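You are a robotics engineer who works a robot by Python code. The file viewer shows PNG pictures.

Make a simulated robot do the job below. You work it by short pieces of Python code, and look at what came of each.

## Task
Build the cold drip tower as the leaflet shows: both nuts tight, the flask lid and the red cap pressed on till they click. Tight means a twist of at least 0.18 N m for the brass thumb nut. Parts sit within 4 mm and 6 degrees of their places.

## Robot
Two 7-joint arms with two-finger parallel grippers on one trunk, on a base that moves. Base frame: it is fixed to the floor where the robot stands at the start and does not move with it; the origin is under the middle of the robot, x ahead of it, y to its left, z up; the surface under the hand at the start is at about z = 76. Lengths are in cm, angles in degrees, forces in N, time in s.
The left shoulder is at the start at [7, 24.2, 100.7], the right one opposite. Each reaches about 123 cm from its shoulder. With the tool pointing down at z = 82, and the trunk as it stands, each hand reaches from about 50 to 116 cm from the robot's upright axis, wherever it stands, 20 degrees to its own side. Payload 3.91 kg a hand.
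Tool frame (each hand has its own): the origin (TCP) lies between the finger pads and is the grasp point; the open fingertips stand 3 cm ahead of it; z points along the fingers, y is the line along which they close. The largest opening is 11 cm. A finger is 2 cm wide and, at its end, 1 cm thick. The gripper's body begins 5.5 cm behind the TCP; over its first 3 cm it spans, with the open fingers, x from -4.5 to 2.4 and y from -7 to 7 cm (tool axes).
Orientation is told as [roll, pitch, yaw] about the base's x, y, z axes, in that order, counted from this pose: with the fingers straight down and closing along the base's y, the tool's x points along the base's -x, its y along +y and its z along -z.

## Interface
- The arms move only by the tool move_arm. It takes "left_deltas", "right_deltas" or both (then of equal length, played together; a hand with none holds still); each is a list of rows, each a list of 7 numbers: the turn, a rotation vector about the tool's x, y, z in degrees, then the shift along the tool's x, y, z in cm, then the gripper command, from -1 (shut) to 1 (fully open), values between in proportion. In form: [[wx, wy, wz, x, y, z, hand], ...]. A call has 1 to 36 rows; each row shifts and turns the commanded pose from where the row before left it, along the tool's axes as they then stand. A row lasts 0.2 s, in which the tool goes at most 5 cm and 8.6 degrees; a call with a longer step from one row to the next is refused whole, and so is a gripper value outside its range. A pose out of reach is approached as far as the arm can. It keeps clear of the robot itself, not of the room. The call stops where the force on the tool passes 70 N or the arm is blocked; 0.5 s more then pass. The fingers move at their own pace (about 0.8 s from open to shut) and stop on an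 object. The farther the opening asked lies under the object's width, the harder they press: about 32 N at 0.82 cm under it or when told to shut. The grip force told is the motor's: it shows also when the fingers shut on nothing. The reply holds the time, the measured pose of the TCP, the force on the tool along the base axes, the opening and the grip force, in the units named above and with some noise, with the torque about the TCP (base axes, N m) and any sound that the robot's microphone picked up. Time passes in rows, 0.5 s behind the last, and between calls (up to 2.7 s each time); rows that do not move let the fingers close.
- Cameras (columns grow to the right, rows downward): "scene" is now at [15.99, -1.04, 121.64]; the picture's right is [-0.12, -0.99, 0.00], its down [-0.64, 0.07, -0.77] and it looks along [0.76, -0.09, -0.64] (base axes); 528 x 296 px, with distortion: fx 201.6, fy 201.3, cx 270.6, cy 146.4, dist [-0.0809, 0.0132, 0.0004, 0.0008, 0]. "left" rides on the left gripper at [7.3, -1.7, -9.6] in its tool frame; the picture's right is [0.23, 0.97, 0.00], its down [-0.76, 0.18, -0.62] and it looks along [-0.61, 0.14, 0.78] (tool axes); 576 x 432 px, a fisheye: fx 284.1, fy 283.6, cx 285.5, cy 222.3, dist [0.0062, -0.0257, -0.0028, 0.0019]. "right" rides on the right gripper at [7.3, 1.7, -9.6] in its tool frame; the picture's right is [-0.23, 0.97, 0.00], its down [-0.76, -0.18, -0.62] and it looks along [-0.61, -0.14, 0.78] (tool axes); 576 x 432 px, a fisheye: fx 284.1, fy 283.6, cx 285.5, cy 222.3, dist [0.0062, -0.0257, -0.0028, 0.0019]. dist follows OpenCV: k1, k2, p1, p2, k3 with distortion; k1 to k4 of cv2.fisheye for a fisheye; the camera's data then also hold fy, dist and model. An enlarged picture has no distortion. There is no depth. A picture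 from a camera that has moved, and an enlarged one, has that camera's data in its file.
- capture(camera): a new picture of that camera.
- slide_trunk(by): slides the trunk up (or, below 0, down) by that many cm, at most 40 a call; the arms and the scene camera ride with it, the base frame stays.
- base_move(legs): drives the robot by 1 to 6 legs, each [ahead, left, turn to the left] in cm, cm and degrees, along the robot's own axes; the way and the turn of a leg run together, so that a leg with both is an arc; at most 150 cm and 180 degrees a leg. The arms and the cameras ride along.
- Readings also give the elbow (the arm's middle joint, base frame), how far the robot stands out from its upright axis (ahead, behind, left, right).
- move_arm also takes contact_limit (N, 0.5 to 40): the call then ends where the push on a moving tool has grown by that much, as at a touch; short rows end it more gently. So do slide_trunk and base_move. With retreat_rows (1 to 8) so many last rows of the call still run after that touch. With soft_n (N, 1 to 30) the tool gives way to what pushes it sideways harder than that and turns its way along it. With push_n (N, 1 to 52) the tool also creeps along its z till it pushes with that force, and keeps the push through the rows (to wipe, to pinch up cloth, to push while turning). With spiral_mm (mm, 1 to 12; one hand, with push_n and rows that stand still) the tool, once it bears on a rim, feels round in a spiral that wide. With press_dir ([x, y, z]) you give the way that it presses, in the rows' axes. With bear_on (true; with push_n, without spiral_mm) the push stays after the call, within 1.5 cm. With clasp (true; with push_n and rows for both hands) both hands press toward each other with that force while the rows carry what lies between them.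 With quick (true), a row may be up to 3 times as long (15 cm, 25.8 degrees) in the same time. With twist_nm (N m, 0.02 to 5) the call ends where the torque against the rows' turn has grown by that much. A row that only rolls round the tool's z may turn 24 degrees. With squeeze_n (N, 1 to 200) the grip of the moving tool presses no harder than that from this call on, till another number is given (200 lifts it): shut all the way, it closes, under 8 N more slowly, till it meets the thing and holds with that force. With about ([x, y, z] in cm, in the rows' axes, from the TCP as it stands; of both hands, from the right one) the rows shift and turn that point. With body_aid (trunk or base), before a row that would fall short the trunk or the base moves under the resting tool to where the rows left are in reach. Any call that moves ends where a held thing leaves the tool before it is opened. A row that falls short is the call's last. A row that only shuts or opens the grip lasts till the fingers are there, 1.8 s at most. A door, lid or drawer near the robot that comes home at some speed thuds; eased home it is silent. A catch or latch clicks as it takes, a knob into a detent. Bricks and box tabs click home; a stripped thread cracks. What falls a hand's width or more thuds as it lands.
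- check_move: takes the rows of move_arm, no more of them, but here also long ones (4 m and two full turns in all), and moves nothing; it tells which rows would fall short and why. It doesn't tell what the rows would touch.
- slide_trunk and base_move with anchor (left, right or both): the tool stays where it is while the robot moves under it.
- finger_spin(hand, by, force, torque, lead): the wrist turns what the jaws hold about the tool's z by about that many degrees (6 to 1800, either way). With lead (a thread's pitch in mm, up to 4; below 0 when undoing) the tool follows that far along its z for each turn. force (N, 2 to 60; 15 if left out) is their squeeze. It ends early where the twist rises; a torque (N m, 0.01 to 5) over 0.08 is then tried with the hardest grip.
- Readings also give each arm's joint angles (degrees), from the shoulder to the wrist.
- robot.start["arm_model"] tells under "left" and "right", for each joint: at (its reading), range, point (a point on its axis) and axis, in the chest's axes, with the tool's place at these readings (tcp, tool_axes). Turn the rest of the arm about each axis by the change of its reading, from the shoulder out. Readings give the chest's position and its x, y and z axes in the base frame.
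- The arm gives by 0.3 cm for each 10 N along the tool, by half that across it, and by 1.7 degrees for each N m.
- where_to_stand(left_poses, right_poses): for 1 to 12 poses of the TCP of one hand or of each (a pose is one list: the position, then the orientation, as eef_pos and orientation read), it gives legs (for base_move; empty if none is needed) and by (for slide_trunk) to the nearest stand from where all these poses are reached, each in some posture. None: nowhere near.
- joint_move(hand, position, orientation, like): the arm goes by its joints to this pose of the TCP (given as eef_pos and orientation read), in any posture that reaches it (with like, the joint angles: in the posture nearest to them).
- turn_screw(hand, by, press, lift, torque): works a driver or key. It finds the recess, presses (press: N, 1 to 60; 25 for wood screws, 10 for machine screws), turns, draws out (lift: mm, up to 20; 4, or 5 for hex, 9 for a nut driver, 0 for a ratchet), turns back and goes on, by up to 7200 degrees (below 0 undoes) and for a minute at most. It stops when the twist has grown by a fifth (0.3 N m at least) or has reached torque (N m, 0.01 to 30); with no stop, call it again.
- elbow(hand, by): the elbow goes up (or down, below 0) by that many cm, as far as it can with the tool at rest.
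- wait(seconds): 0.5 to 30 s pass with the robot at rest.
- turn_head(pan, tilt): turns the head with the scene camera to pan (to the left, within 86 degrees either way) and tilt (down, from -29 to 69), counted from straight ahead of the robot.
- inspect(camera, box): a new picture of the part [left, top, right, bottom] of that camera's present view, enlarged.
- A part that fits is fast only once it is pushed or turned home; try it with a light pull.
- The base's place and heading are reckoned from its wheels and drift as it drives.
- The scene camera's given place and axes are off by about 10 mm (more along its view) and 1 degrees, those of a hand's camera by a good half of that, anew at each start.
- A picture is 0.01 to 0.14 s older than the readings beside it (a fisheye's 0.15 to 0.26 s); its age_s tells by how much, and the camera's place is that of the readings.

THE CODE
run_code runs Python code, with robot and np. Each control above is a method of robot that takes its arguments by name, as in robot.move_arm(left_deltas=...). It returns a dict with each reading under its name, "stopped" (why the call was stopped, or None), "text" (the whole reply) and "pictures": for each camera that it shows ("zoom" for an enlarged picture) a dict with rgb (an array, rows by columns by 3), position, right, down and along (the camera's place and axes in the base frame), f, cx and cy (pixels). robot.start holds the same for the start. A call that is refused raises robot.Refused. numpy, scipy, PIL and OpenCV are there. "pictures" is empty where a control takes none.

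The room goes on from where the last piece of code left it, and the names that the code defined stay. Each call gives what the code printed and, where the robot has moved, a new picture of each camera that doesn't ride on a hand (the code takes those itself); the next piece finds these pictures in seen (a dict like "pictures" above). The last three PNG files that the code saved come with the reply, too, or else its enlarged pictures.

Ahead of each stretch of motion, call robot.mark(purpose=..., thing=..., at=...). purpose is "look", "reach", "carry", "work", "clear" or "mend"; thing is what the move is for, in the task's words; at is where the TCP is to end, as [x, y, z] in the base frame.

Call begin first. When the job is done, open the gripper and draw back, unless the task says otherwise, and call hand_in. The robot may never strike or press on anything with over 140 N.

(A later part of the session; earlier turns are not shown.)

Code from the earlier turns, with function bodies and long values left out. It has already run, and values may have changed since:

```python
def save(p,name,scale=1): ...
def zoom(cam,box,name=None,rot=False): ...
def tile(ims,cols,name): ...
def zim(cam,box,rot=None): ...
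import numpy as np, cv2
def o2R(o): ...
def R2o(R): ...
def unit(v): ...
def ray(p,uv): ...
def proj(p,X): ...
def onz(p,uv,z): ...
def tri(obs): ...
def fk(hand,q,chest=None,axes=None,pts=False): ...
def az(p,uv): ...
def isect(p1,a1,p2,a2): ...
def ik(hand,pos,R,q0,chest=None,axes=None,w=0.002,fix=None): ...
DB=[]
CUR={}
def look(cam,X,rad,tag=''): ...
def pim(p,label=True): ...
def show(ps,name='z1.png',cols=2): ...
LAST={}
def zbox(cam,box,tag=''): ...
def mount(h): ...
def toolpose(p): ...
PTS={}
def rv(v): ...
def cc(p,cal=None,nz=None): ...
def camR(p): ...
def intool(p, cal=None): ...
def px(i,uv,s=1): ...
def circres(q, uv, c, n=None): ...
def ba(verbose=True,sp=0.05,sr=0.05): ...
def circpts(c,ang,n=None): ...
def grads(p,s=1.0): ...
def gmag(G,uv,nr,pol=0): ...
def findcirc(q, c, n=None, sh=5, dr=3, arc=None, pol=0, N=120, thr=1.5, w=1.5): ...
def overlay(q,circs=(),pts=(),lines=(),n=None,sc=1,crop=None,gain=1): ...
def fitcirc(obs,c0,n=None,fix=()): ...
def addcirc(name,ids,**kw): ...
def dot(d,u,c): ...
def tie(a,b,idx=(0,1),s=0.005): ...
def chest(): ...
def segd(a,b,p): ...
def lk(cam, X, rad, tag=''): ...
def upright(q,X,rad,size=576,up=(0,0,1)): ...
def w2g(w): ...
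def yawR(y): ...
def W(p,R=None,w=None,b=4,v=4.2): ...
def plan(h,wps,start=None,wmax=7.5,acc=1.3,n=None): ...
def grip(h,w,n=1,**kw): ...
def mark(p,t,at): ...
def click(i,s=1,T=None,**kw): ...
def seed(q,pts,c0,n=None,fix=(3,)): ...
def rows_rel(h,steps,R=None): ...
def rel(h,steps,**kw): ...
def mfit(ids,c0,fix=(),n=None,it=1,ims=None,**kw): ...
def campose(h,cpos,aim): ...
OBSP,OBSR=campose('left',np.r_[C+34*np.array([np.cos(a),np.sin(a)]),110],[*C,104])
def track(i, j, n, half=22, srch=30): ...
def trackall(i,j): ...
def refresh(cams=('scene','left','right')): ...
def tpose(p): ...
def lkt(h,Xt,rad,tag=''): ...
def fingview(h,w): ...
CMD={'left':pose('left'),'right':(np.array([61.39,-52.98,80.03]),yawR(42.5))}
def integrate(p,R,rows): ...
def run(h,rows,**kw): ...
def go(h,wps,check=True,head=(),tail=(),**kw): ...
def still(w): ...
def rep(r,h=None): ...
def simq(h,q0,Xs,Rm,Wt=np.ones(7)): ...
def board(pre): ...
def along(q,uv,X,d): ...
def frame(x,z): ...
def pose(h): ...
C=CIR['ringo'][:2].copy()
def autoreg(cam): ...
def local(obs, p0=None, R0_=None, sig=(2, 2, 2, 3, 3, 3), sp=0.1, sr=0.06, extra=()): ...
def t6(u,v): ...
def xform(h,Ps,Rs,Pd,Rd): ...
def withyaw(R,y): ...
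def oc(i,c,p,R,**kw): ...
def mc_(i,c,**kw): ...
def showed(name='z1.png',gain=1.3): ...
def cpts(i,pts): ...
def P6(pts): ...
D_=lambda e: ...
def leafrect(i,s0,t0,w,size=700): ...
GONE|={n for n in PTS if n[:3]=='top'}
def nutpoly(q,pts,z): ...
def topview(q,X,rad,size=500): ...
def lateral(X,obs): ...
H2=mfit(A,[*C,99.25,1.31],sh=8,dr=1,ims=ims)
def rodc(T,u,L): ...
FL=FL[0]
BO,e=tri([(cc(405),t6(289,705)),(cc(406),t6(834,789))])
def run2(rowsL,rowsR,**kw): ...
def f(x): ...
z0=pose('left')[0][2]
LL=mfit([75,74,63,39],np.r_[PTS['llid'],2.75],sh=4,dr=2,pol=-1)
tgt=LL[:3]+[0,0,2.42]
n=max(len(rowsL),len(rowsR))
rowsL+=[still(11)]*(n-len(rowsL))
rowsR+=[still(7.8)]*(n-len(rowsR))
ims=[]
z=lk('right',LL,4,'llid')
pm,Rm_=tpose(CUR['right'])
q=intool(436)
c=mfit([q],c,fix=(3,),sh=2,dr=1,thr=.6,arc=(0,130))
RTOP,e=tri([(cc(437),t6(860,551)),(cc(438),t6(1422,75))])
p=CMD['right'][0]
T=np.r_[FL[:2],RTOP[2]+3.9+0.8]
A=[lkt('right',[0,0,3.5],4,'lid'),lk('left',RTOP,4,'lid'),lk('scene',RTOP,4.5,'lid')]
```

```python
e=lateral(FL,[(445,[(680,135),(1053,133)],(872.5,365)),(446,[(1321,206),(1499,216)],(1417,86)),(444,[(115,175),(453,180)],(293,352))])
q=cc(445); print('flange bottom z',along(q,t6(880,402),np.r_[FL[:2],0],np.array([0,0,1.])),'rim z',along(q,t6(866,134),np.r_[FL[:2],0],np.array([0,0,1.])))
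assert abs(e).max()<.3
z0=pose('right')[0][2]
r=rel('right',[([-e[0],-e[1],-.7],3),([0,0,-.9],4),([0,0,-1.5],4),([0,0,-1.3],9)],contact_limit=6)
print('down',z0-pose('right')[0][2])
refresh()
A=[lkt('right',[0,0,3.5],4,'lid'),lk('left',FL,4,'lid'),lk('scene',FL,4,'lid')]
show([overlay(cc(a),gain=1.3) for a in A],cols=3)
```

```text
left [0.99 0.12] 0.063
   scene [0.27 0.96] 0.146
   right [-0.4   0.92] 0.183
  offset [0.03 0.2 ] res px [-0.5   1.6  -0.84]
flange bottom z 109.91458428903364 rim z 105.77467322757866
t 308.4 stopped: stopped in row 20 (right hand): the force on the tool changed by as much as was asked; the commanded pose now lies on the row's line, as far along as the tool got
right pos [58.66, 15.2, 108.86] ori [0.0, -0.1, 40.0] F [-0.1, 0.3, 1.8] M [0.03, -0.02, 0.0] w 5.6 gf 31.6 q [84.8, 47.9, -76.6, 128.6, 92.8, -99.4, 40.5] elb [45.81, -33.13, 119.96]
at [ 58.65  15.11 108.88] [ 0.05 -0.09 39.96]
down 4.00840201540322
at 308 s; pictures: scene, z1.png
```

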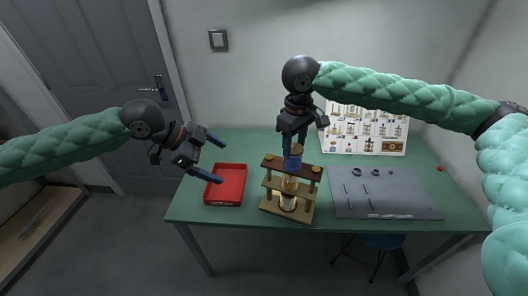

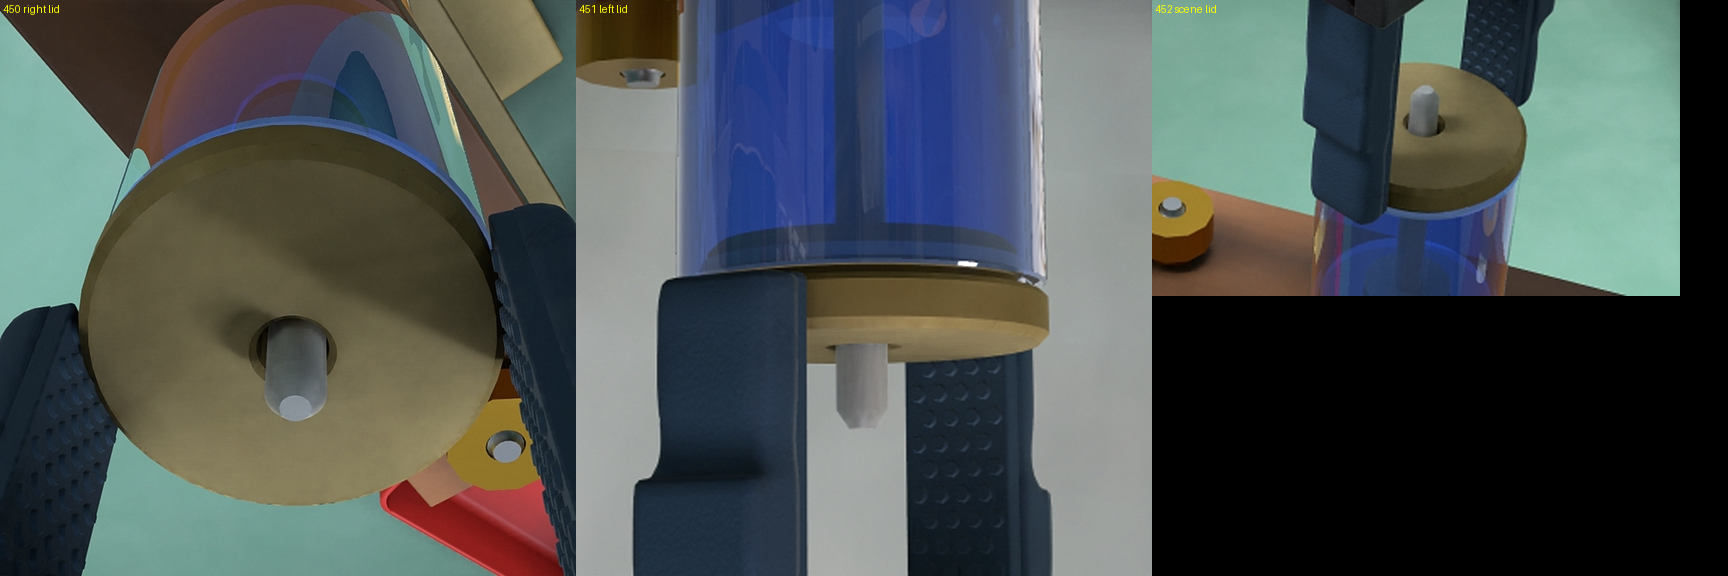

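```python
mark('work','flask lid',pose('right')[0]-[0,0,.15])
r=run('right',[still(0)]*6,push_n=24); print(pose('right')[0])
refresh()
A=[lkt('right',[0,0,3.5],4,'lid'),lk('left',FL,4,'lid'),lk('scene',FL,4,'lid')]
show([overlay(cc(a),gain=1.3) for a in A],cols=3)
```

```text
t 309.7 stopped: None
right pos [58.77, 15.07, 108.71] ori [0.0, -0.2, 40.0] F [-5.0, 0.2, 24.7] M [0.01, 0.08, 0.05] w 5.61 gf 31.7 q [84.5, 47.8, -76.6, 128.3, 92.5, -99.3, 40.2] elb [45.6, -32.71, 119.5]
  * left_mean force: [-0.37, -0.01, -0.03]
  * right_mean force: [-2.4, 0.64, 18.7]
  * heard: snap
[ 58.75  15.1  108.76]
at 310 s; pictures: scene, z1.png
```

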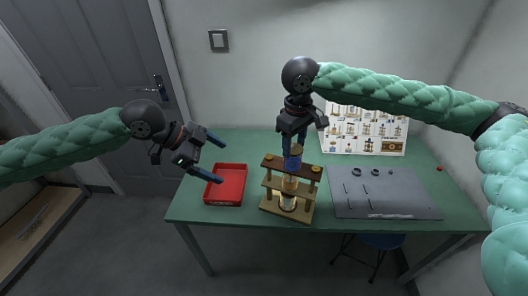

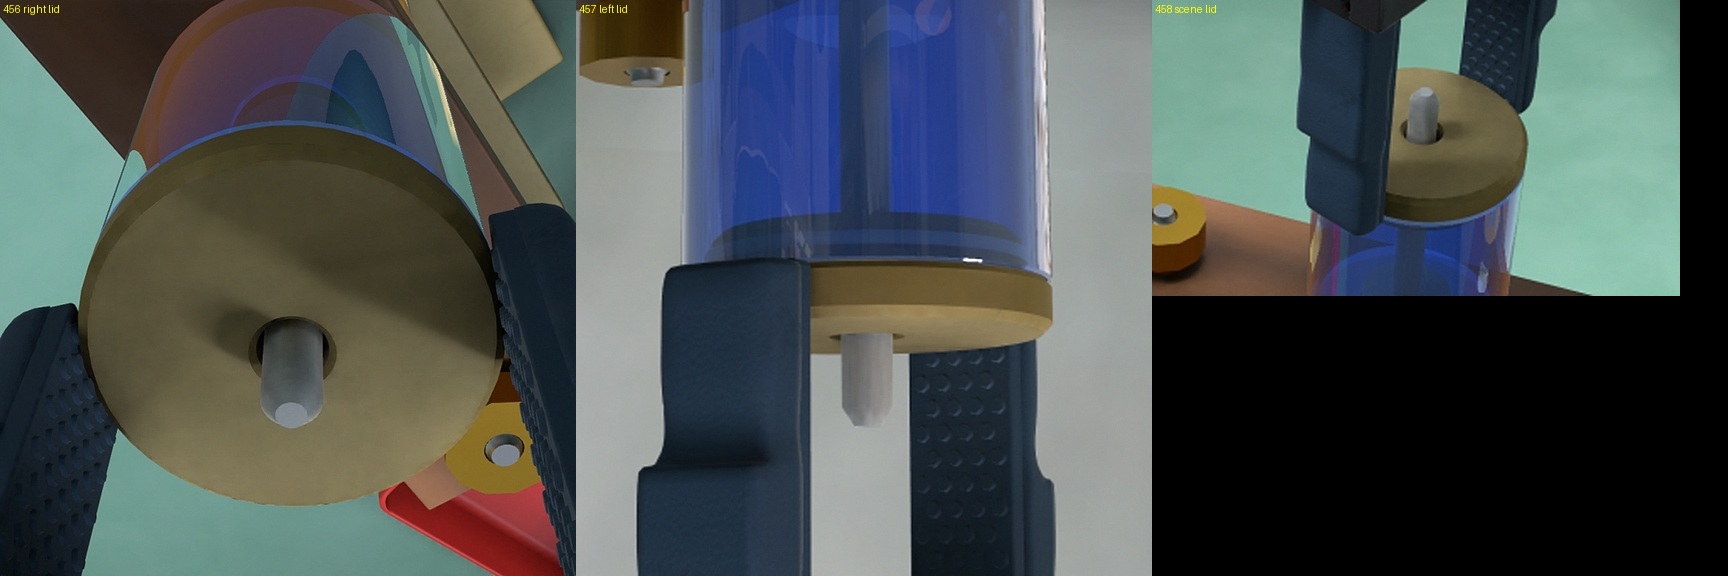

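```python
r=robot.wait(seconds=0.5); rep(r,'right'); fz=r['right_mean force'][2]
z0=pose('right')[0][2]
r=rel('right',[([0,0,max(fz,0)*0.03+0.25],3),([0,0,0],2)]); print('up',pose('right')[0][2]-z0)
refresh()
A=[lk('left',FL,4,'lid'),lk('left',H2+[0,0,1,0],4,'foot')]
show([overlay(cc(a),gain=1.3) for a in A],cols=3)
```

```text
t 310.2 stopped: None
right pos [58.78, 15.07, 108.71] ori [0.0, -0.2, 40.0] F [-5.4, 0.2, 24.7] M [-0.02, 0.08, 0.01] w 5.61 gf 31.9 q [84.5, 47.8, -76.6, 128.3, 92.5, -99.3, 40.2] elb [45.6, -32.71, 119.5]
  * left_mean force: [-0.15, -0.1, 0.29]
  * right_mean force: [-5.49, 0.19, 25.22]
t 311.4 stopped: None
right pos [58.69, 15.01, 108.91] ori [0.0, -0.1, 40.0] F [0.3, 0.7, 0.5] M [-0.01, -0.03, 0.02] w 5.62 gf 31.4 q [84.7, 47.8, -76.4, 128.5, 92.8, -99.5, 40.5] elb [45.65, -32.94, 119.92]
  * left_mean force: [0.08, 0.58, -0.06]
  * right_mean force: [-0.14, -0.13, 0.39]
  * heard: pop
at [ 58.73  15.07 108.88] [ 0.04 -0.1  39.95]
up 0.11848069069185385
at 311 s; pictures: scene, z1.png
```

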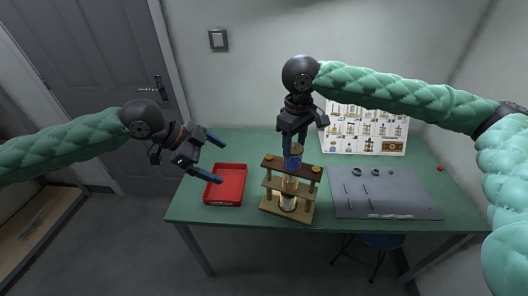

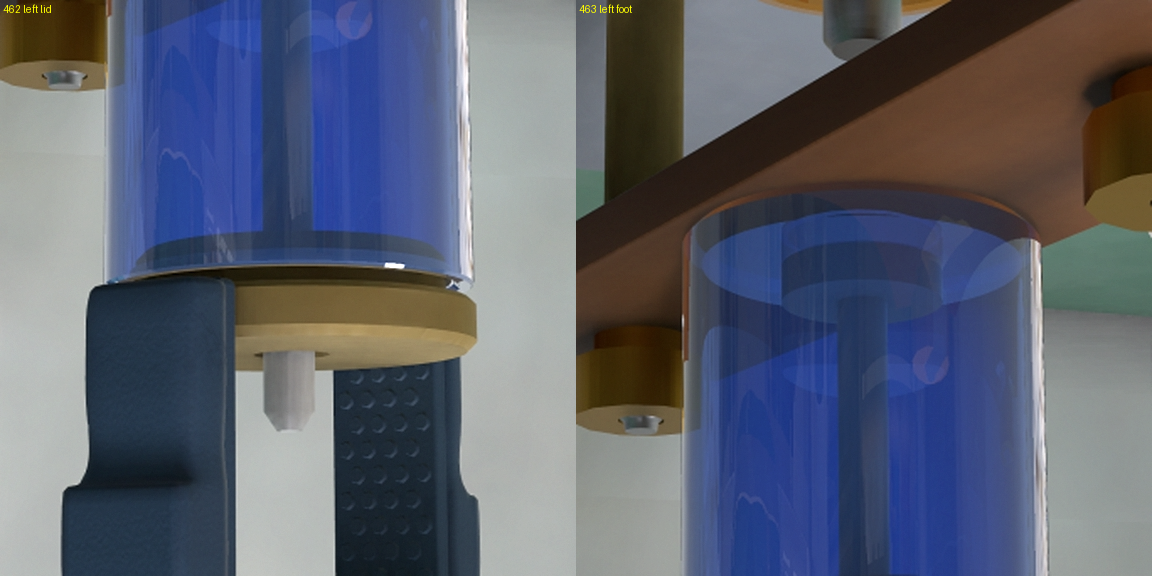

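```python
mark('mend','flask lid',pose('right')[0]-[0,0,.2])
r=rel('right',[([0,0,1.7],4)])
r=rel('right',[([-.03,0,-1.0],3),([0,0,-1.1],7)],contact_limit=5)
r=run('right',[still(0)]*8,push_n=30); print(pose('right')[0])
refresh()
A=[lkt('right',[0,0,3.5],4,'lid'),lk('left',FL,4,'lid'),lk('scene',FL,4,'lid')]
show([overlay(cc(a),gain=1.3) for a in A],cols=3)
```

```text
t 312.4 stopped: None
right pos [58.65, 14.91, 110.48] ori [0.0, -0.1, 40.0] F [-0.6, 0.1, 0.5] M [-0.01, 0.03, 0.0] w 5.62 gf 32.2 q [85.7, 47.7, -75.5, 128.3, 94.3, -100.4, 40.7] elb [46.06, -32.63, 120.45]
at [ 58.63  15.   110.54] [ 0.08 -0.07 39.93]
t 314.9 stopped: stopped in row 10 (right hand): the force on the tool changed by as much as was asked; the commanded pose now lies on the row's line, as far along as the tool got
right pos [58.82, 15.04, 108.84] ori [0.0, -0.2, 40.0] F [0.3, 0.6, 1.2] M [0.04, -0.03, 0.01] w 5.62 gf 31.6 q [84.4, 47.9, -76.1, 128.6, 92.6, -99.6, 40.4] elb [45.53, -33.01, 119.41]
at [ 58.78  15.04 108.83] [ 0.08 -0.19 39.91]
t 316.6 stopped: None
right pos [58.67, 15.1, 108.7] ori [0.0, -0.3, 39.8] F [-1.9, -0.6, 29.5] M [-0.05, 0.0, 0.06] w 5.62 gf 32.2 q [84.1, 47.8, -76.2, 128.3, 92.2, -99.5, 40.2] elb [45.75, -33.05, 119.27]
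  * left_mean force: [0.07, 0.05, -0.03]
  * right_mean force: [-0.45, -0.64, 24.22]
[ 58.69  15.11 108.69]
at 317 s; pictures: scene, z1.png
```

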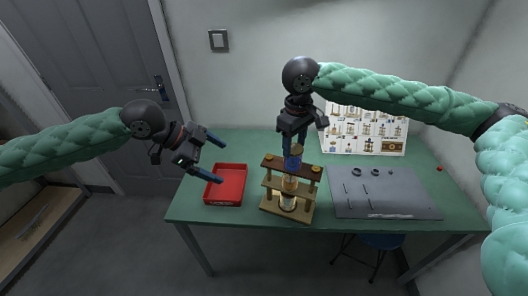

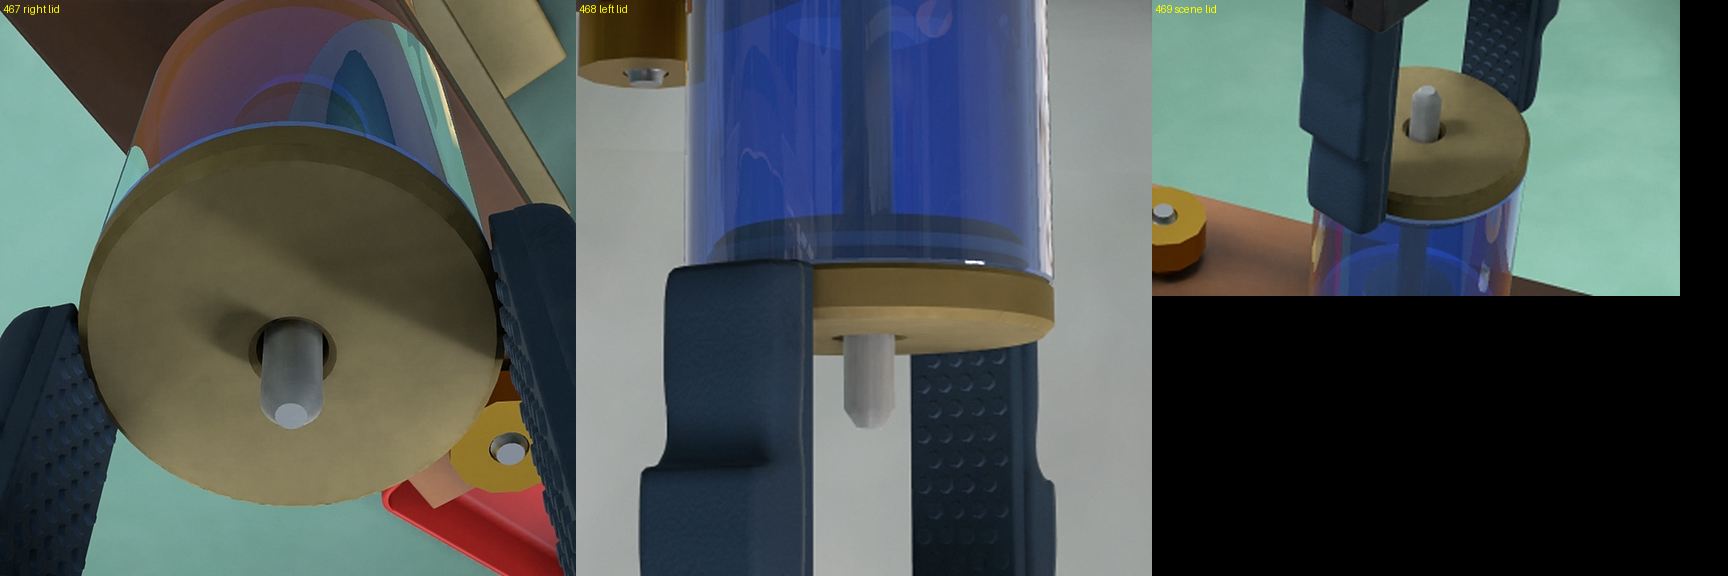

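```python
mark('work','flask lid',pose('right')[0])
r=rel('right',[([0,0,.78],3),([0,0,0],3)])
refresh(['left'])
A=[lk('left',FL,4,'lid'),lk('left',H2+[0,0,1,0],4,'foot')]
show([overlay(cc(a),gain=1.3) for a in A],cols=3)
```

```text
t 317.9 stopped: None
right pos [58.68, 15.1, 108.71] ori [0.0, -0.3, 39.8] F [2.0, -0.4, 8.2] M [0.03, -0.05, 0.01] w 5.62 gf 31.6 q [84.1, 47.8, -76.0, 128.6, 92.3, -99.6, 40.4] elb [45.75, -33.05, 119.27]
  * left_mean force: [0.21, 0.29, 0.12]
  * right_mean force: [1.7, 0.33, 9.14]
at [ 58.7   15.11 108.71] [-0.   -0.29 39.85]
at 318 s; pictures: scene, z1.png
```

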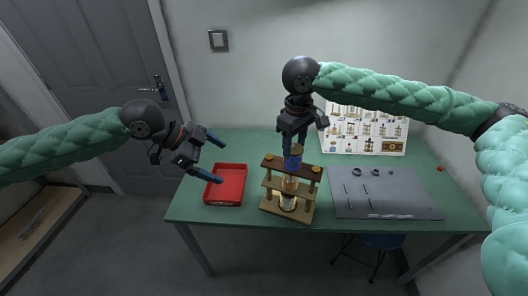

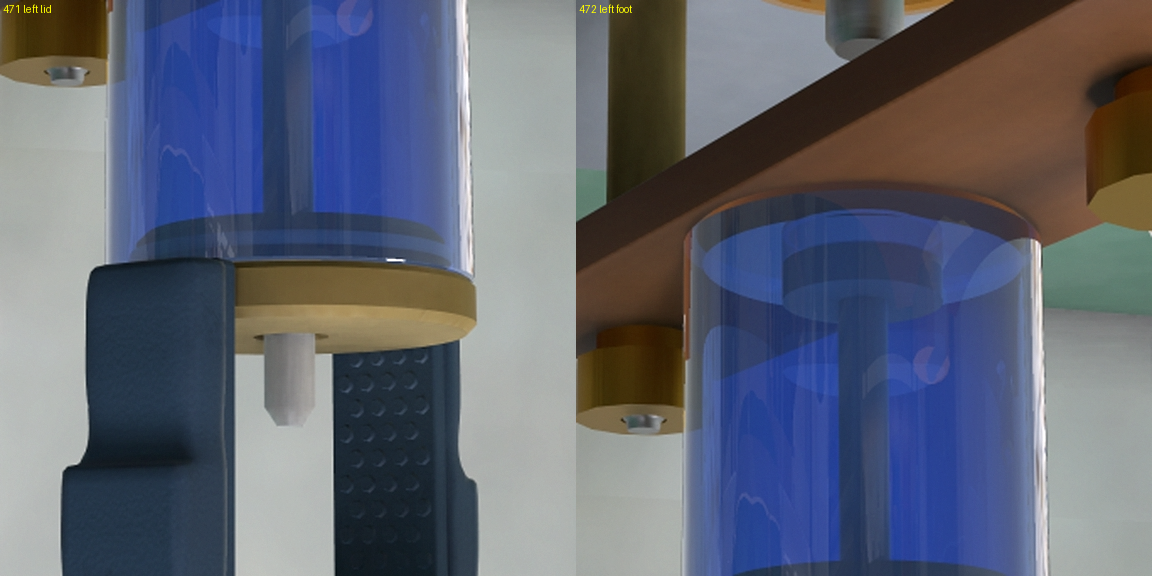

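```python
ims=[]
for dz in (0.30,0.07,0.07):
    r=rel('right',[([0,0,dz],2),([0,0,0],3)])
    refresh(['left']); ims+=[overlay(cc(a),gain=1.3) for a in [lk('left',FL,4,'lid'),lk('left',H2+[0,0,1,0],4,'foot')]]
    if r['right_mean force'][2]<-1.5 or 'heard' in r['text']: break
show(ims[::2]+ims[1::2],cols=len(ims)//2)
```

```text
t 319.0 stopped: None
right pos [58.67, 15.13, 108.72] ori [0.1, -0.1, 39.9] F [0.0, -0.2, 0.8] M [0.01, 0.01, 0.02] w 5.62 gf 32.0 q [84.1, 47.7, -76.0, 128.5, 92.5, -99.8, 40.5] elb [45.98, -32.93, 119.6]
  * left_mean force: [-0.11, -0.41, -0.15]
  * right_mean force: [0.24, 0.41, 0.88]
at [ 58.65  15.1  108.78] [ 0.08 -0.07 39.95]
t 320.1 stopped: None
right pos [58.67, 15.13, 108.72] ori [0.1, -0.1, 39.9] F [-0.3, 0.6, 0.7] M [-0.01, -0.01, 0.01] w 5.62 gf 31.6 q [84.1, 47.7, -76.0, 128.5, 92.4, -99.8, 40.5] elb [45.98, -32.93, 119.6]
  * left_mean force: [-0.25, 0.16, 0.02]
  * right_mean force: [0.08, 0.16, 0.24]
at [ 58.65  15.1  108.78] [ 0.08 -0.07 39.95]
t 321.2 stopped: None
right pos [58.68, 14.92, 108.8] ori [0.1, -0.1, 39.9] F [-0.3, 1.0, 1.7] M [0.01, 0.0, 0.0] w 5.62 gf 31.8 q [84.2, 47.8, -75.9, 128.5, 92.6, -99.8, 40.4] elb [45.98, -32.93, 119.6]
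  * left_mean force: [-0.18, 0.39, 0.26]
  * right_mean force: [-0.2, 0.13, 0.95]
at [ 58.69  14.91 108.8 ] [ 0.12 -0.11 39.9 ]
at 321 s; pictures: scene, z1.png
```

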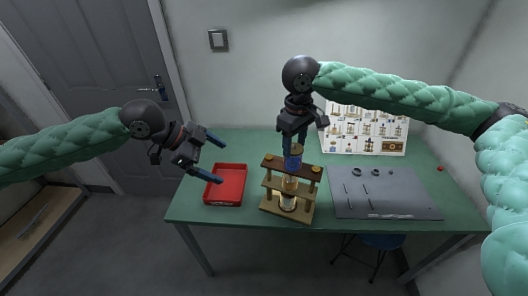

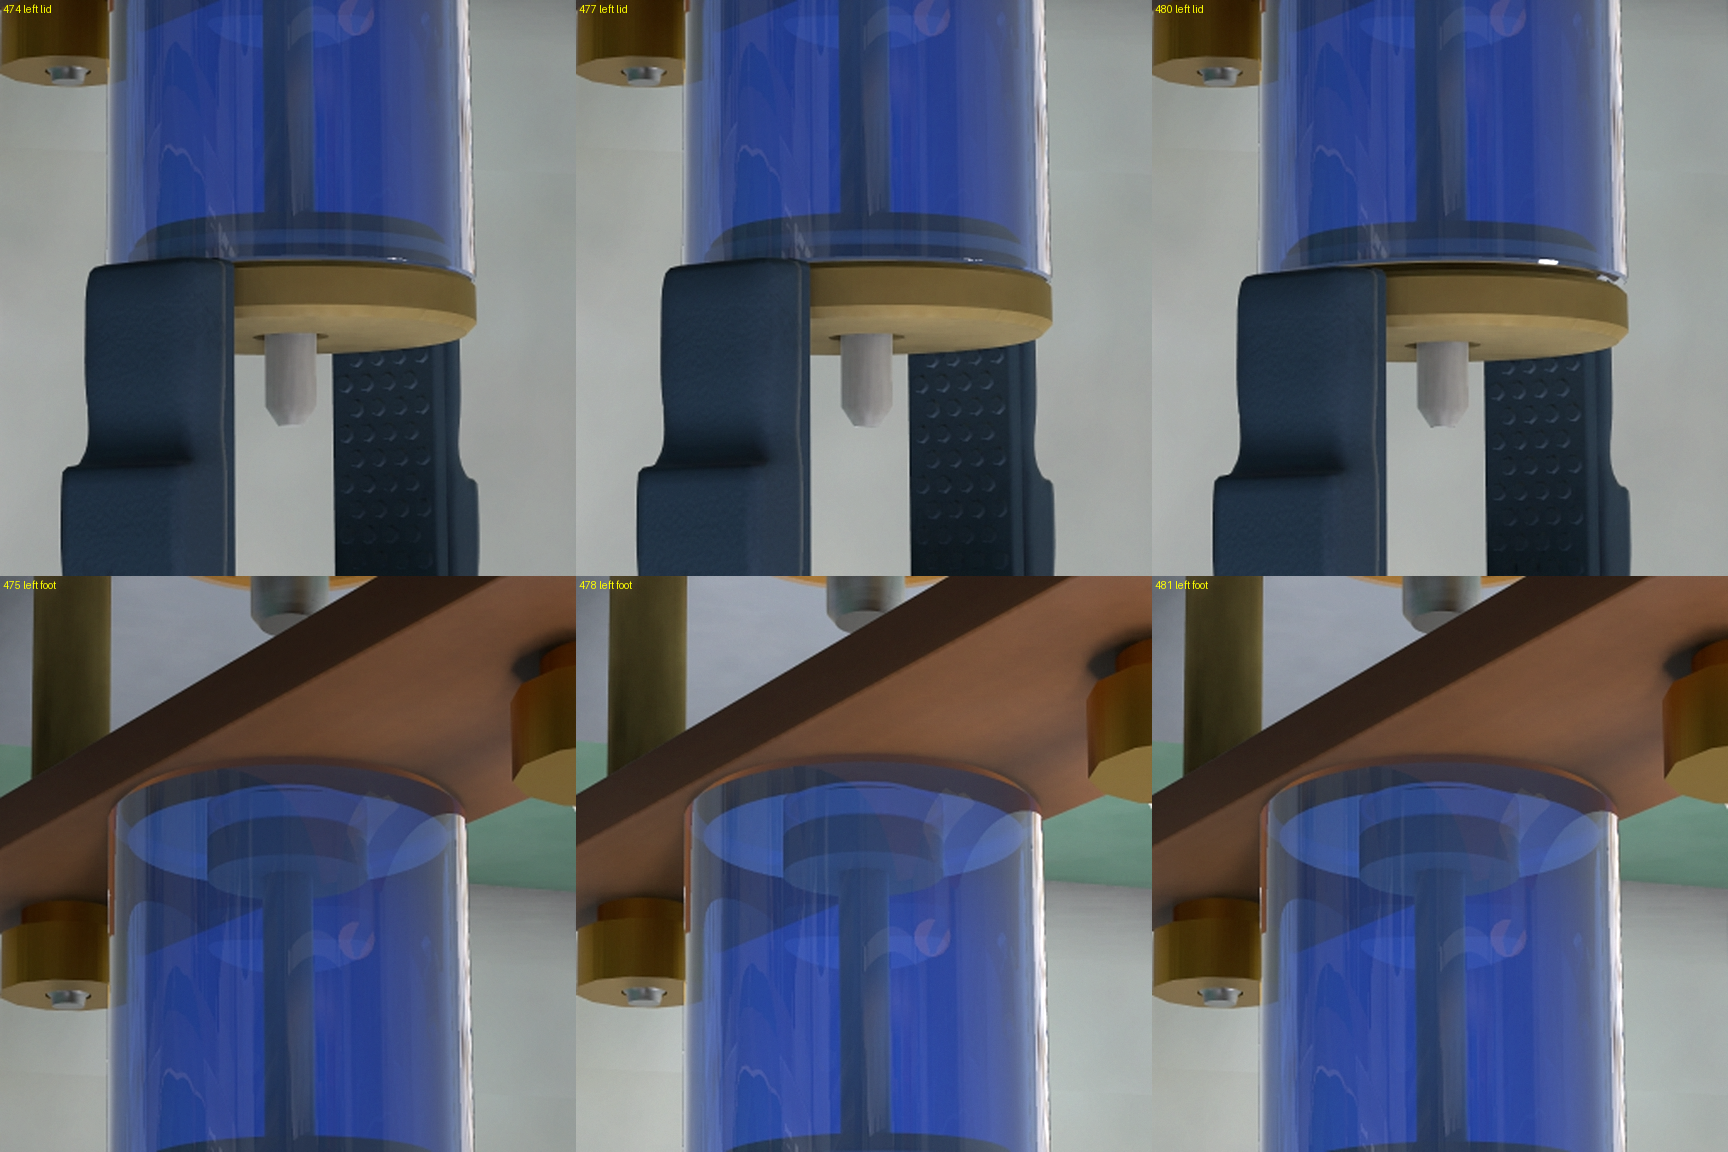

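```python
import inspect as _i
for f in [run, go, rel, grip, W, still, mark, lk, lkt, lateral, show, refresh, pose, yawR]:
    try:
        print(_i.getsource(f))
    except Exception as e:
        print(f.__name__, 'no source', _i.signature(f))
print(CMD['right'], pose('right'))
print(CMD['left'], pose('left'))
```

```text
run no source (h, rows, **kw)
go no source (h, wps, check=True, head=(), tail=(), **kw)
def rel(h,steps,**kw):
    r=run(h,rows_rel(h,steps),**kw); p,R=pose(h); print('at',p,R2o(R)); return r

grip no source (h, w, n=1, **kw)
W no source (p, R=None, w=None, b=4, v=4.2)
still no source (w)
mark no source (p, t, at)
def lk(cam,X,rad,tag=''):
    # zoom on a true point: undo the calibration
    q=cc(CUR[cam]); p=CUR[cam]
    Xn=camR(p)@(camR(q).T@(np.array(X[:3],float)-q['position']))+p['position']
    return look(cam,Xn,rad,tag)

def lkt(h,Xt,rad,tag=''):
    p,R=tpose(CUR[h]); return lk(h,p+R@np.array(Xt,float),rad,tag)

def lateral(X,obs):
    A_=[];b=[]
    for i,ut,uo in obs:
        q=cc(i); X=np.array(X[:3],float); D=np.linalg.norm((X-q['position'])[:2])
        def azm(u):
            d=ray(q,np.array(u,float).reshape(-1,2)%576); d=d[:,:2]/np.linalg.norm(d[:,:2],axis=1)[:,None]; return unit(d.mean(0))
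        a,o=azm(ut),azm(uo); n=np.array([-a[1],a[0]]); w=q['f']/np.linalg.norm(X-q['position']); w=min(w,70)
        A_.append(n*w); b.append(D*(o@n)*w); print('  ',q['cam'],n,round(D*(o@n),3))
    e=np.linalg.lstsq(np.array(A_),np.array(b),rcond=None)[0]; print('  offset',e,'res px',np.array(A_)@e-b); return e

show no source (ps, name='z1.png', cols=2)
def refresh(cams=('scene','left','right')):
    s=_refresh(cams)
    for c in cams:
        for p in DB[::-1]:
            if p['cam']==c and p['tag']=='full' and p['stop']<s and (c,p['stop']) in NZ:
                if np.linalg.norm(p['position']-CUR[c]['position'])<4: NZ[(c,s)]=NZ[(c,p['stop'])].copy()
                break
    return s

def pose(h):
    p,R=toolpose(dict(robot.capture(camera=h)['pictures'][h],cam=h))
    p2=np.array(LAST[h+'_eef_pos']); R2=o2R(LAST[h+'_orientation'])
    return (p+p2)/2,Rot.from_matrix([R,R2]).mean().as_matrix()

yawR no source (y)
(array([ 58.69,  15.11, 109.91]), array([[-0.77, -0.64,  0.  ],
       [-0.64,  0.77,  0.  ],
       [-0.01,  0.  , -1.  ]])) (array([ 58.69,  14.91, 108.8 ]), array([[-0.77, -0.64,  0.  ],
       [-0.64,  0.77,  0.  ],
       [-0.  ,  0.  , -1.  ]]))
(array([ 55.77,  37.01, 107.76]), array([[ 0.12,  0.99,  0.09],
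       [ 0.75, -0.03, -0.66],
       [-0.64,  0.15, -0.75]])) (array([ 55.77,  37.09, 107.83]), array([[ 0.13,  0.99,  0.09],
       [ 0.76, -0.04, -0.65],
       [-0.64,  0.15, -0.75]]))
at 321 s; pictures: none, as the robot has not moved
```

```python
CMD['right']=pose('right')
s=refresh()
a=lk('scene',[58.65,15.2,106.5],6,'lid pre'); b=lk('left',[58.65,15.2,106.5],6,'lid pre'); c=lk('right',[58.65,15.2,106.5],5,'lid pre')
print(a,b,c)
show([a,b,c,CUR['scene']])
print(LAST['text'])
print([ (i,p['tag']) for i,p in enumerate(DB) if 'leaf' in p['tag']])
```

```text
{'position': array([ 15.88,  28.01, 143.47]), 'right': array([-0.12, -0.99,  0.  ]), 'down': array([-0.63,  0.07, -0.77]), 'along': array([ 0.76, -0.09, -0.64]), 'f': 1412.1, 'cx': 102.8, 'cy': 129.6, 'age_s': 0.02, 'rgb': array([[[ 76,  81,  80],
        [ 79,  84,  84],
        [ 81,  85,  86],
        ...,
        [214, 217, 215],
        [213, 216, 214],
        [214, 217, 214]],

       [[ 74,  78,  78],
        [ 78,  83,  83],
        [ 79,  84,  84],
        ...,
        [213, 215, 214],
        [214, 217, 215],
        [214, 218, 214]],

       [[ 74,  77,  78],
        [ 78,  82,  82],
        [ 78,  82,  83],
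        ...,
        [215, 218, 216],
        [214, 217, 215],
        [215, 219, 216]],

       ...,

       [[100, 137, 123],
        [101, 137, 124],
        [100, 137, 124],
        ...,
        [128, 139, 150],
        [128, 139, 150],
        [128, 139, 150]],

       [[100, 136, 122],
        [101, 137, 124],
        [ 99, 135, 123],
        ...,
        [129, 140, 150],
        [129, 139, 150],
        [126, 137, 148]],

       [[ 98, 135, 120],
        [ 99, 136, 122],
        [ 99, 135, 123],
        ...,
        [127, 139, 148],
        [127, 138, 149],
        [127, 138, 150]]], shape=(296, 528, 3), dtype=uint8), 'cam': 'scene', 'stop': 60, 'tag': 'lid pre', 'id': 485} {'position': array([ 54.22,  48.86, 110.04]), 'right': array([0.99, 0.14, 0.  ]), 'down': array([ 0.02, -0.17,  0.98]), 'along': array([ 0.14, -0.98, -0.18]), 'f': 1586.5, 'cx': 325.8, 'cy': 172.6, 'age_s': 0.215, 'rgb': array([[[ 36,  29,  26],
        [ 37,  29,  24],
        [ 37,  28,  24],
        ...,
        [ 68,  45,  37],
        [ 67,  45,  36],
        [ 67,  45,  36]],

       [[ 36,  29,  25],
        [ 36,  29,  24],
        [ 36,  28,  23],
        ...,
        [ 65,  44,  35],
        [ 67,  46,  36],
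        [ 68,  47,  37]],

       [[ 36,  29,  24],
        [ 37,  29,  23],
        [ 38,  30,  24],
        ...,
        [ 67,  46,  37],
        [ 65,  46,  37],
        [ 63,  44,  34]],

       ...,

       [[ 21,  21,  18],
        [ 22,  21,  18],
        [ 22,  21,  17],
        ...,
        [125, 128, 126],
        [123, 126, 125],
        [123, 127, 126]],

       [[ 21,  20,  18],
        [ 23,  21,  18],
        [ 23,  22,  18],
        ...,
        [124, 128, 126],
        [123, 127, 126],
        [122, 125, 126]],

       [[ 24,  22,  19],
        [ 23,  21,  18],
        [ 23,  22,  17],
        ...,
        [123, 127, 125],
        [123, 127, 127],
        [122, 125, 127]]], shape=(576, 576, 3), dtype=uint8), 'cam': 'left', 'stop': 60, 'tag': 'lid pre', 'id': 486} {'position': array([ 52.  ,  11.48, 118.39]), 'right': array([-0.45,  0.89,  0.  ]), 'down': array([0.7 , 0.35, 0.62]), 'along': array([ 0.56,  0.28, -0.78]), 'f': 765.0, 'cx': 292.7, 'cy': 371.8, 'age_s': 0.18, 'rgb': array([[[ 99, 138, 127],
        [101, 140, 130],
        [101, 139, 130],
        ...,
        [ 60,  82,  78],
        [ 59,  82,  77],
        [ 60,  83,  78]],

       [[100, 139, 128],
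        [100, 139, 129],
        [102, 140, 130],
        ...,
        [ 59,  81,  77],
        [ 59,  81,  77],
        [ 59,  81,  77]],

       [[103, 141, 131],
        [102, 140, 130],
        [102, 140, 130],
        ...,
        [ 59,  82,  76],
        [ 58,  81,  76],
        [ 60,  82,  78]],

       ...,

       [[  9,  18,  25],
        [  8,  18,  25],
        [ 10,  19,  25],
        ...,
        [ 15,  19,  20],
        [ 17,  20,  22],
        [ 16,  20,  21]],

       [[  9,  19,  25],
        [  8,  17,  24],
        [  8,  17,  23],
        ...,
        [ 15,  18,  19],
        [ 16,  19,  20],
        [ 15,  18,  19]],

       [[  8,  18,  25],
        [  8,  17,  24],
        [  8,  16,  23],
        ...,
        [ 17,  19,  20],
        [ 16,  18,  19],
        [ 15,  18,  19]]], shape=(576, 576, 3), dtype=uint8), 'cam': 'right', 'stop': 60, 'tag': 'lid pre', 'id': 487}
time: 321.2
left_eef_pos: [55.67, 37.17, 107.89]
left_orientation: [11.7, -40.0, -99.6]
left_contact_force: [1.3, 0.2, -1.0]
left_mean force: [-0.18, 0.39, 0.26]
left_moment: [0.01, 0.0, -0.01]
left_grip_width: 10.96
left_finger_force: 0.0
left_joint angles: [75.9, 57.5, -74.0, 136.0, 90.7, -56.9, -18.9]
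left_elbow: [38.27, 96.97, 115.77]
right_eef_pos: [58.68, 14.92, 108.8]
right_orientation: [0.1, -0.1, 39.9]
right_contact_force: [-0.3, 1.0, 1.7]
right_mean force: [-0.2, 0.13, 0.95]
right_moment: [0.01, 0.0, 0.0]
right_grip_width: 5.62
right_finger_force: 31.8
right_joint angles: [84.2, 47.8, -75.9, 128.5, 92.6, -99.8, 40.4]
right_elbow: [45.98, -32.93, 119.6]
right joints allow a turn about the tool's z of: [130.0, -210.0]
trunk travel left (down, up): [-67.0, 27.0]
robot x, y, heading: [-0.27, 28.59, -0.3]
stands out: [64.2, 27.0, 76.6, 70.5]
chest position: [1.09, 29.19, 122.39]
chest axes: [[1.0, -0.0025, -0.0084], [0.0025, 1.0, -0.0005], [0.0084, 0.0005, 1.0]]
head pan, tilt: [-6.7, 39.2]
[(29, 'leaf'), (36, 'leaf'), (44, 'leaf'), (45, 'leaf'), (46, 'leaf'), (47, 'leaf'), (48, 'leaf'), (49, 'leaf'), (50, 'leaf'), (51, 'leaf'), (52, 'leaf'), (53, 'leaf'), (54, 'leaf'), (55, 'leaf'), (92, 'leaf'), (103, 'leaf'), (157, 'leaf')]
at 321 s; pictures: z1.png
```

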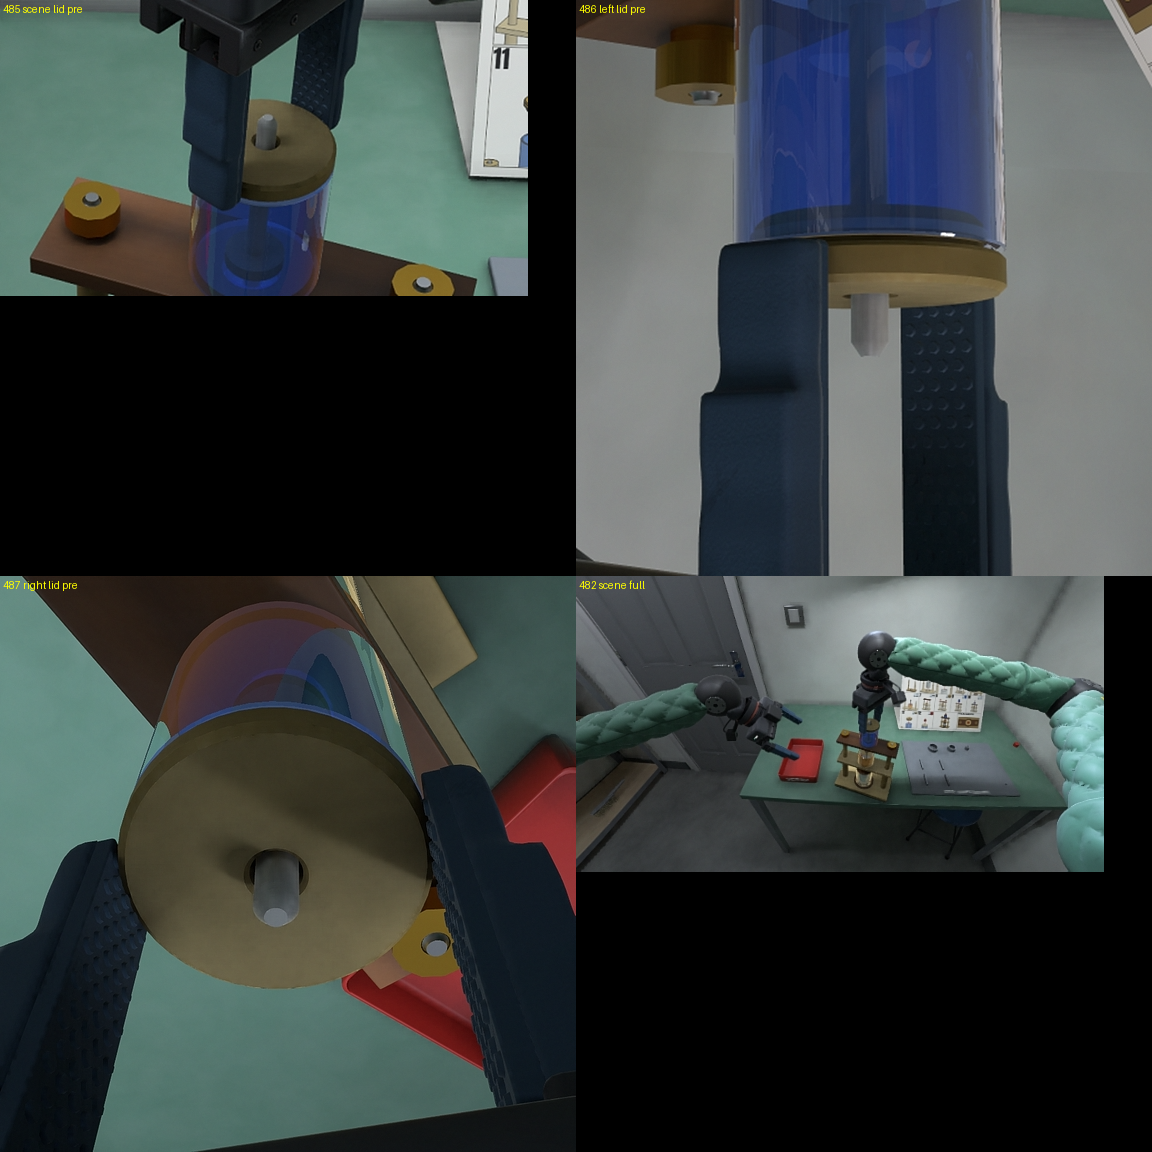

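```python
show([DB[i] for i in (52,53,54,55)],name='z1.png')
show([DB[i] for i in (92,103,157,36)],name='z2.png')
```

```text
at 321 s; pictures: z1.png, z2.png
```

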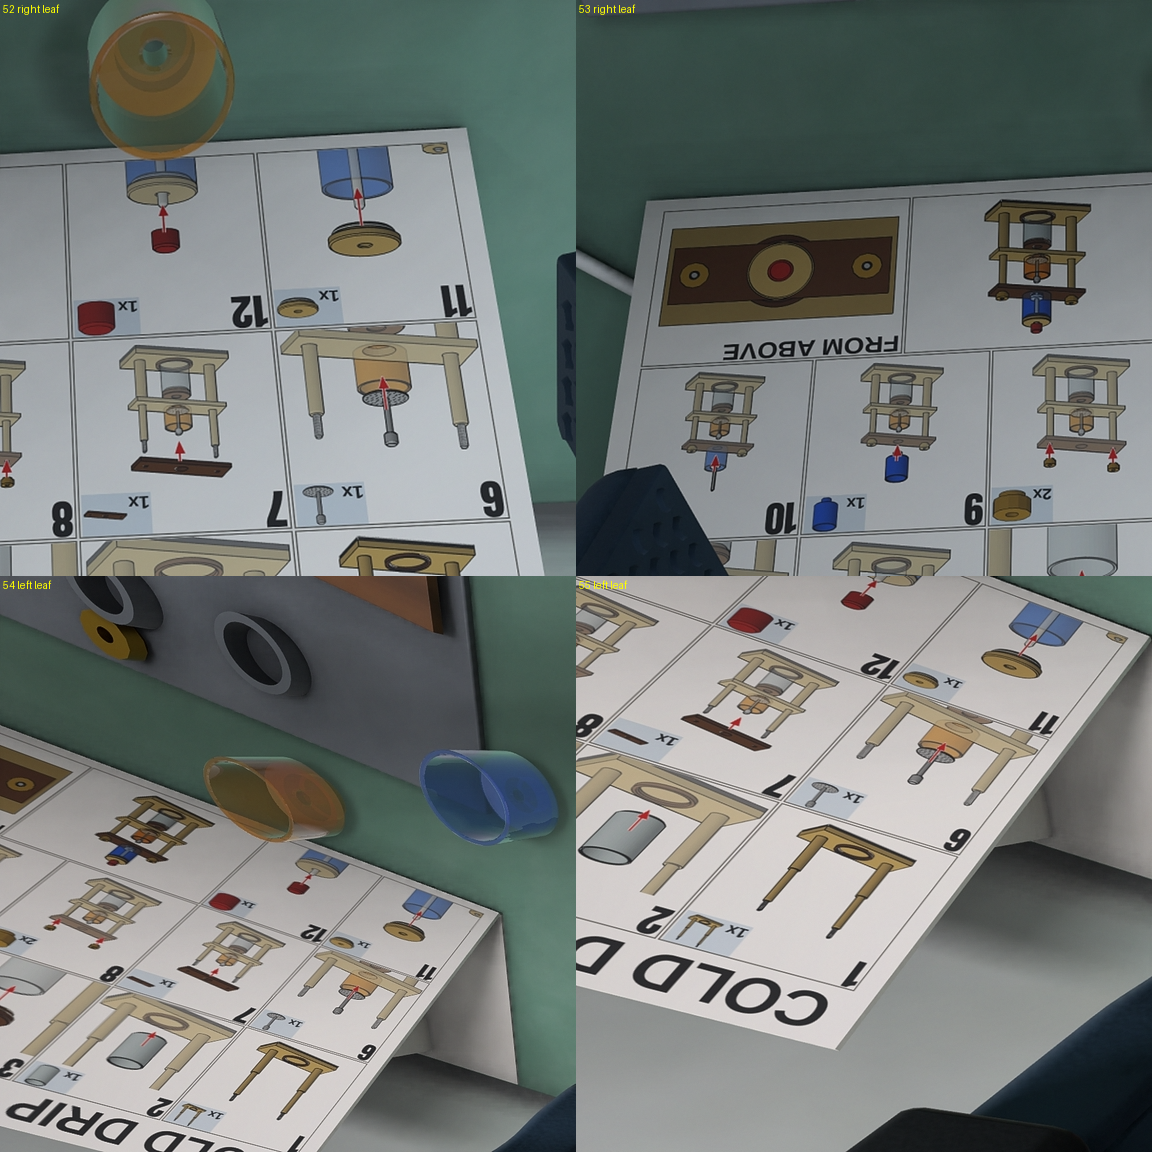

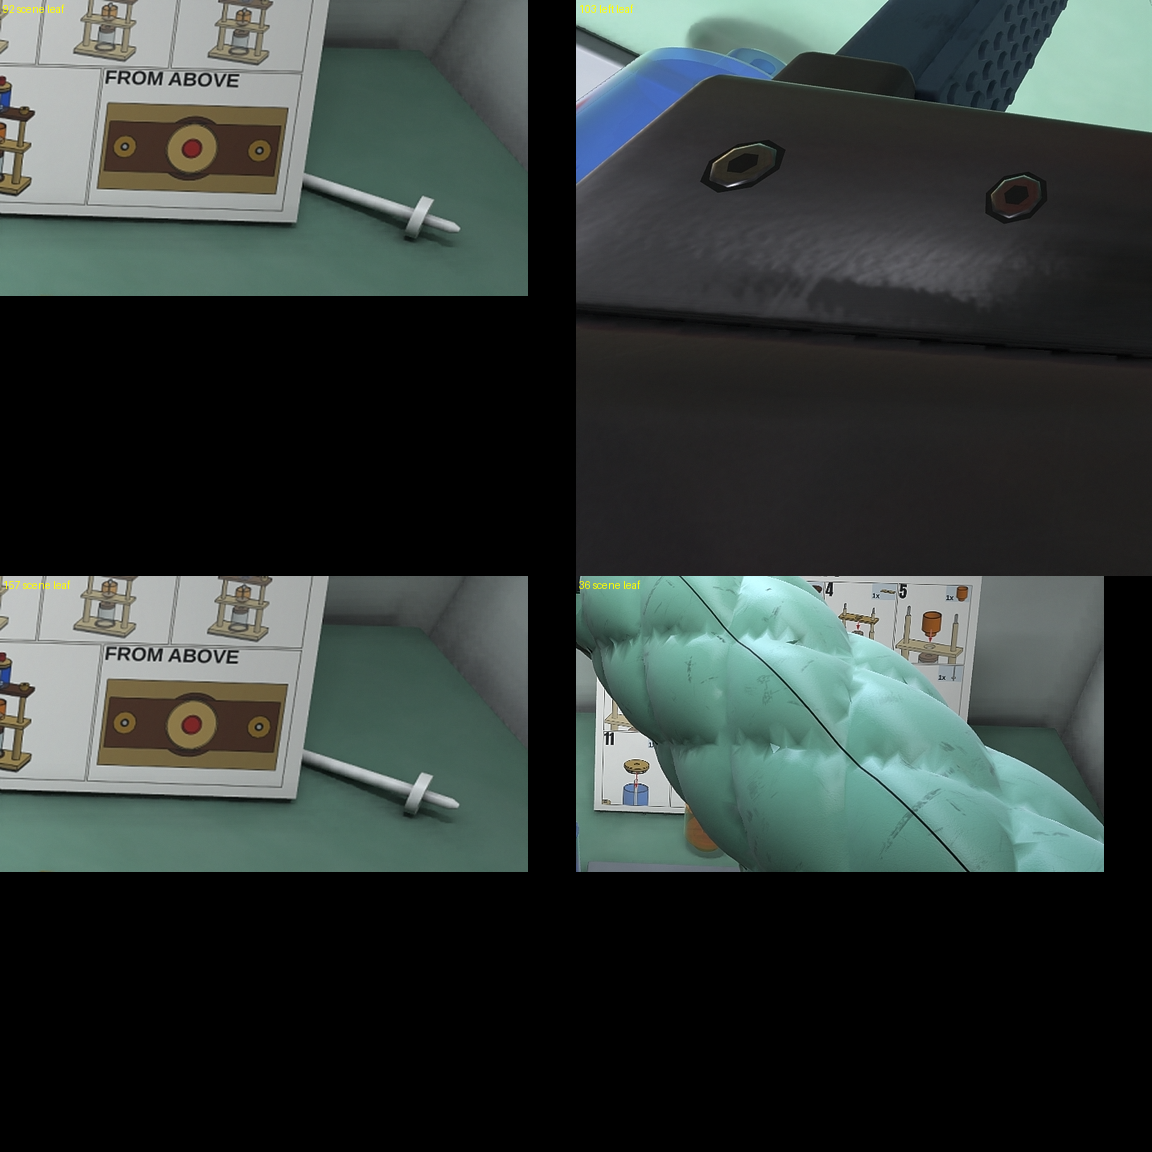

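```python
p0,R0=CMD['right']
mark('mend','flask lid',[p0[0],p0[1],114.0])
r=rel('right',[([0,0,1.2],2),([0,0,4.0],4),([0,0,0],1)])
s=refresh()
a=lk('scene',[58.65,15.2,108.5],6,'lid up'); b=lk('left',[58.65,15.2,108.5],6,'lid up'); c=lk('right',[58.65,15.2,110.5],6,'lid up')
show([a,b,c])
```

```text
t 323.0 stopped: None
right pos [58.73, 15.0, 113.99] ori [0.1, -0.1, 39.9] F [-0.3, 0.1, -0.3] M [-0.01, -0.01, -0.01] w 5.62 gf 31.6 q [87.5, 47.1, -73.1, 127.5, 97.5, -102.7, 41.0] elb [46.67, -32.23, 121.74]
at [ 58.72  14.95 113.99] [ 0.04 -0.01 19.93]
at 323 s; pictures: scene, z1.png
```

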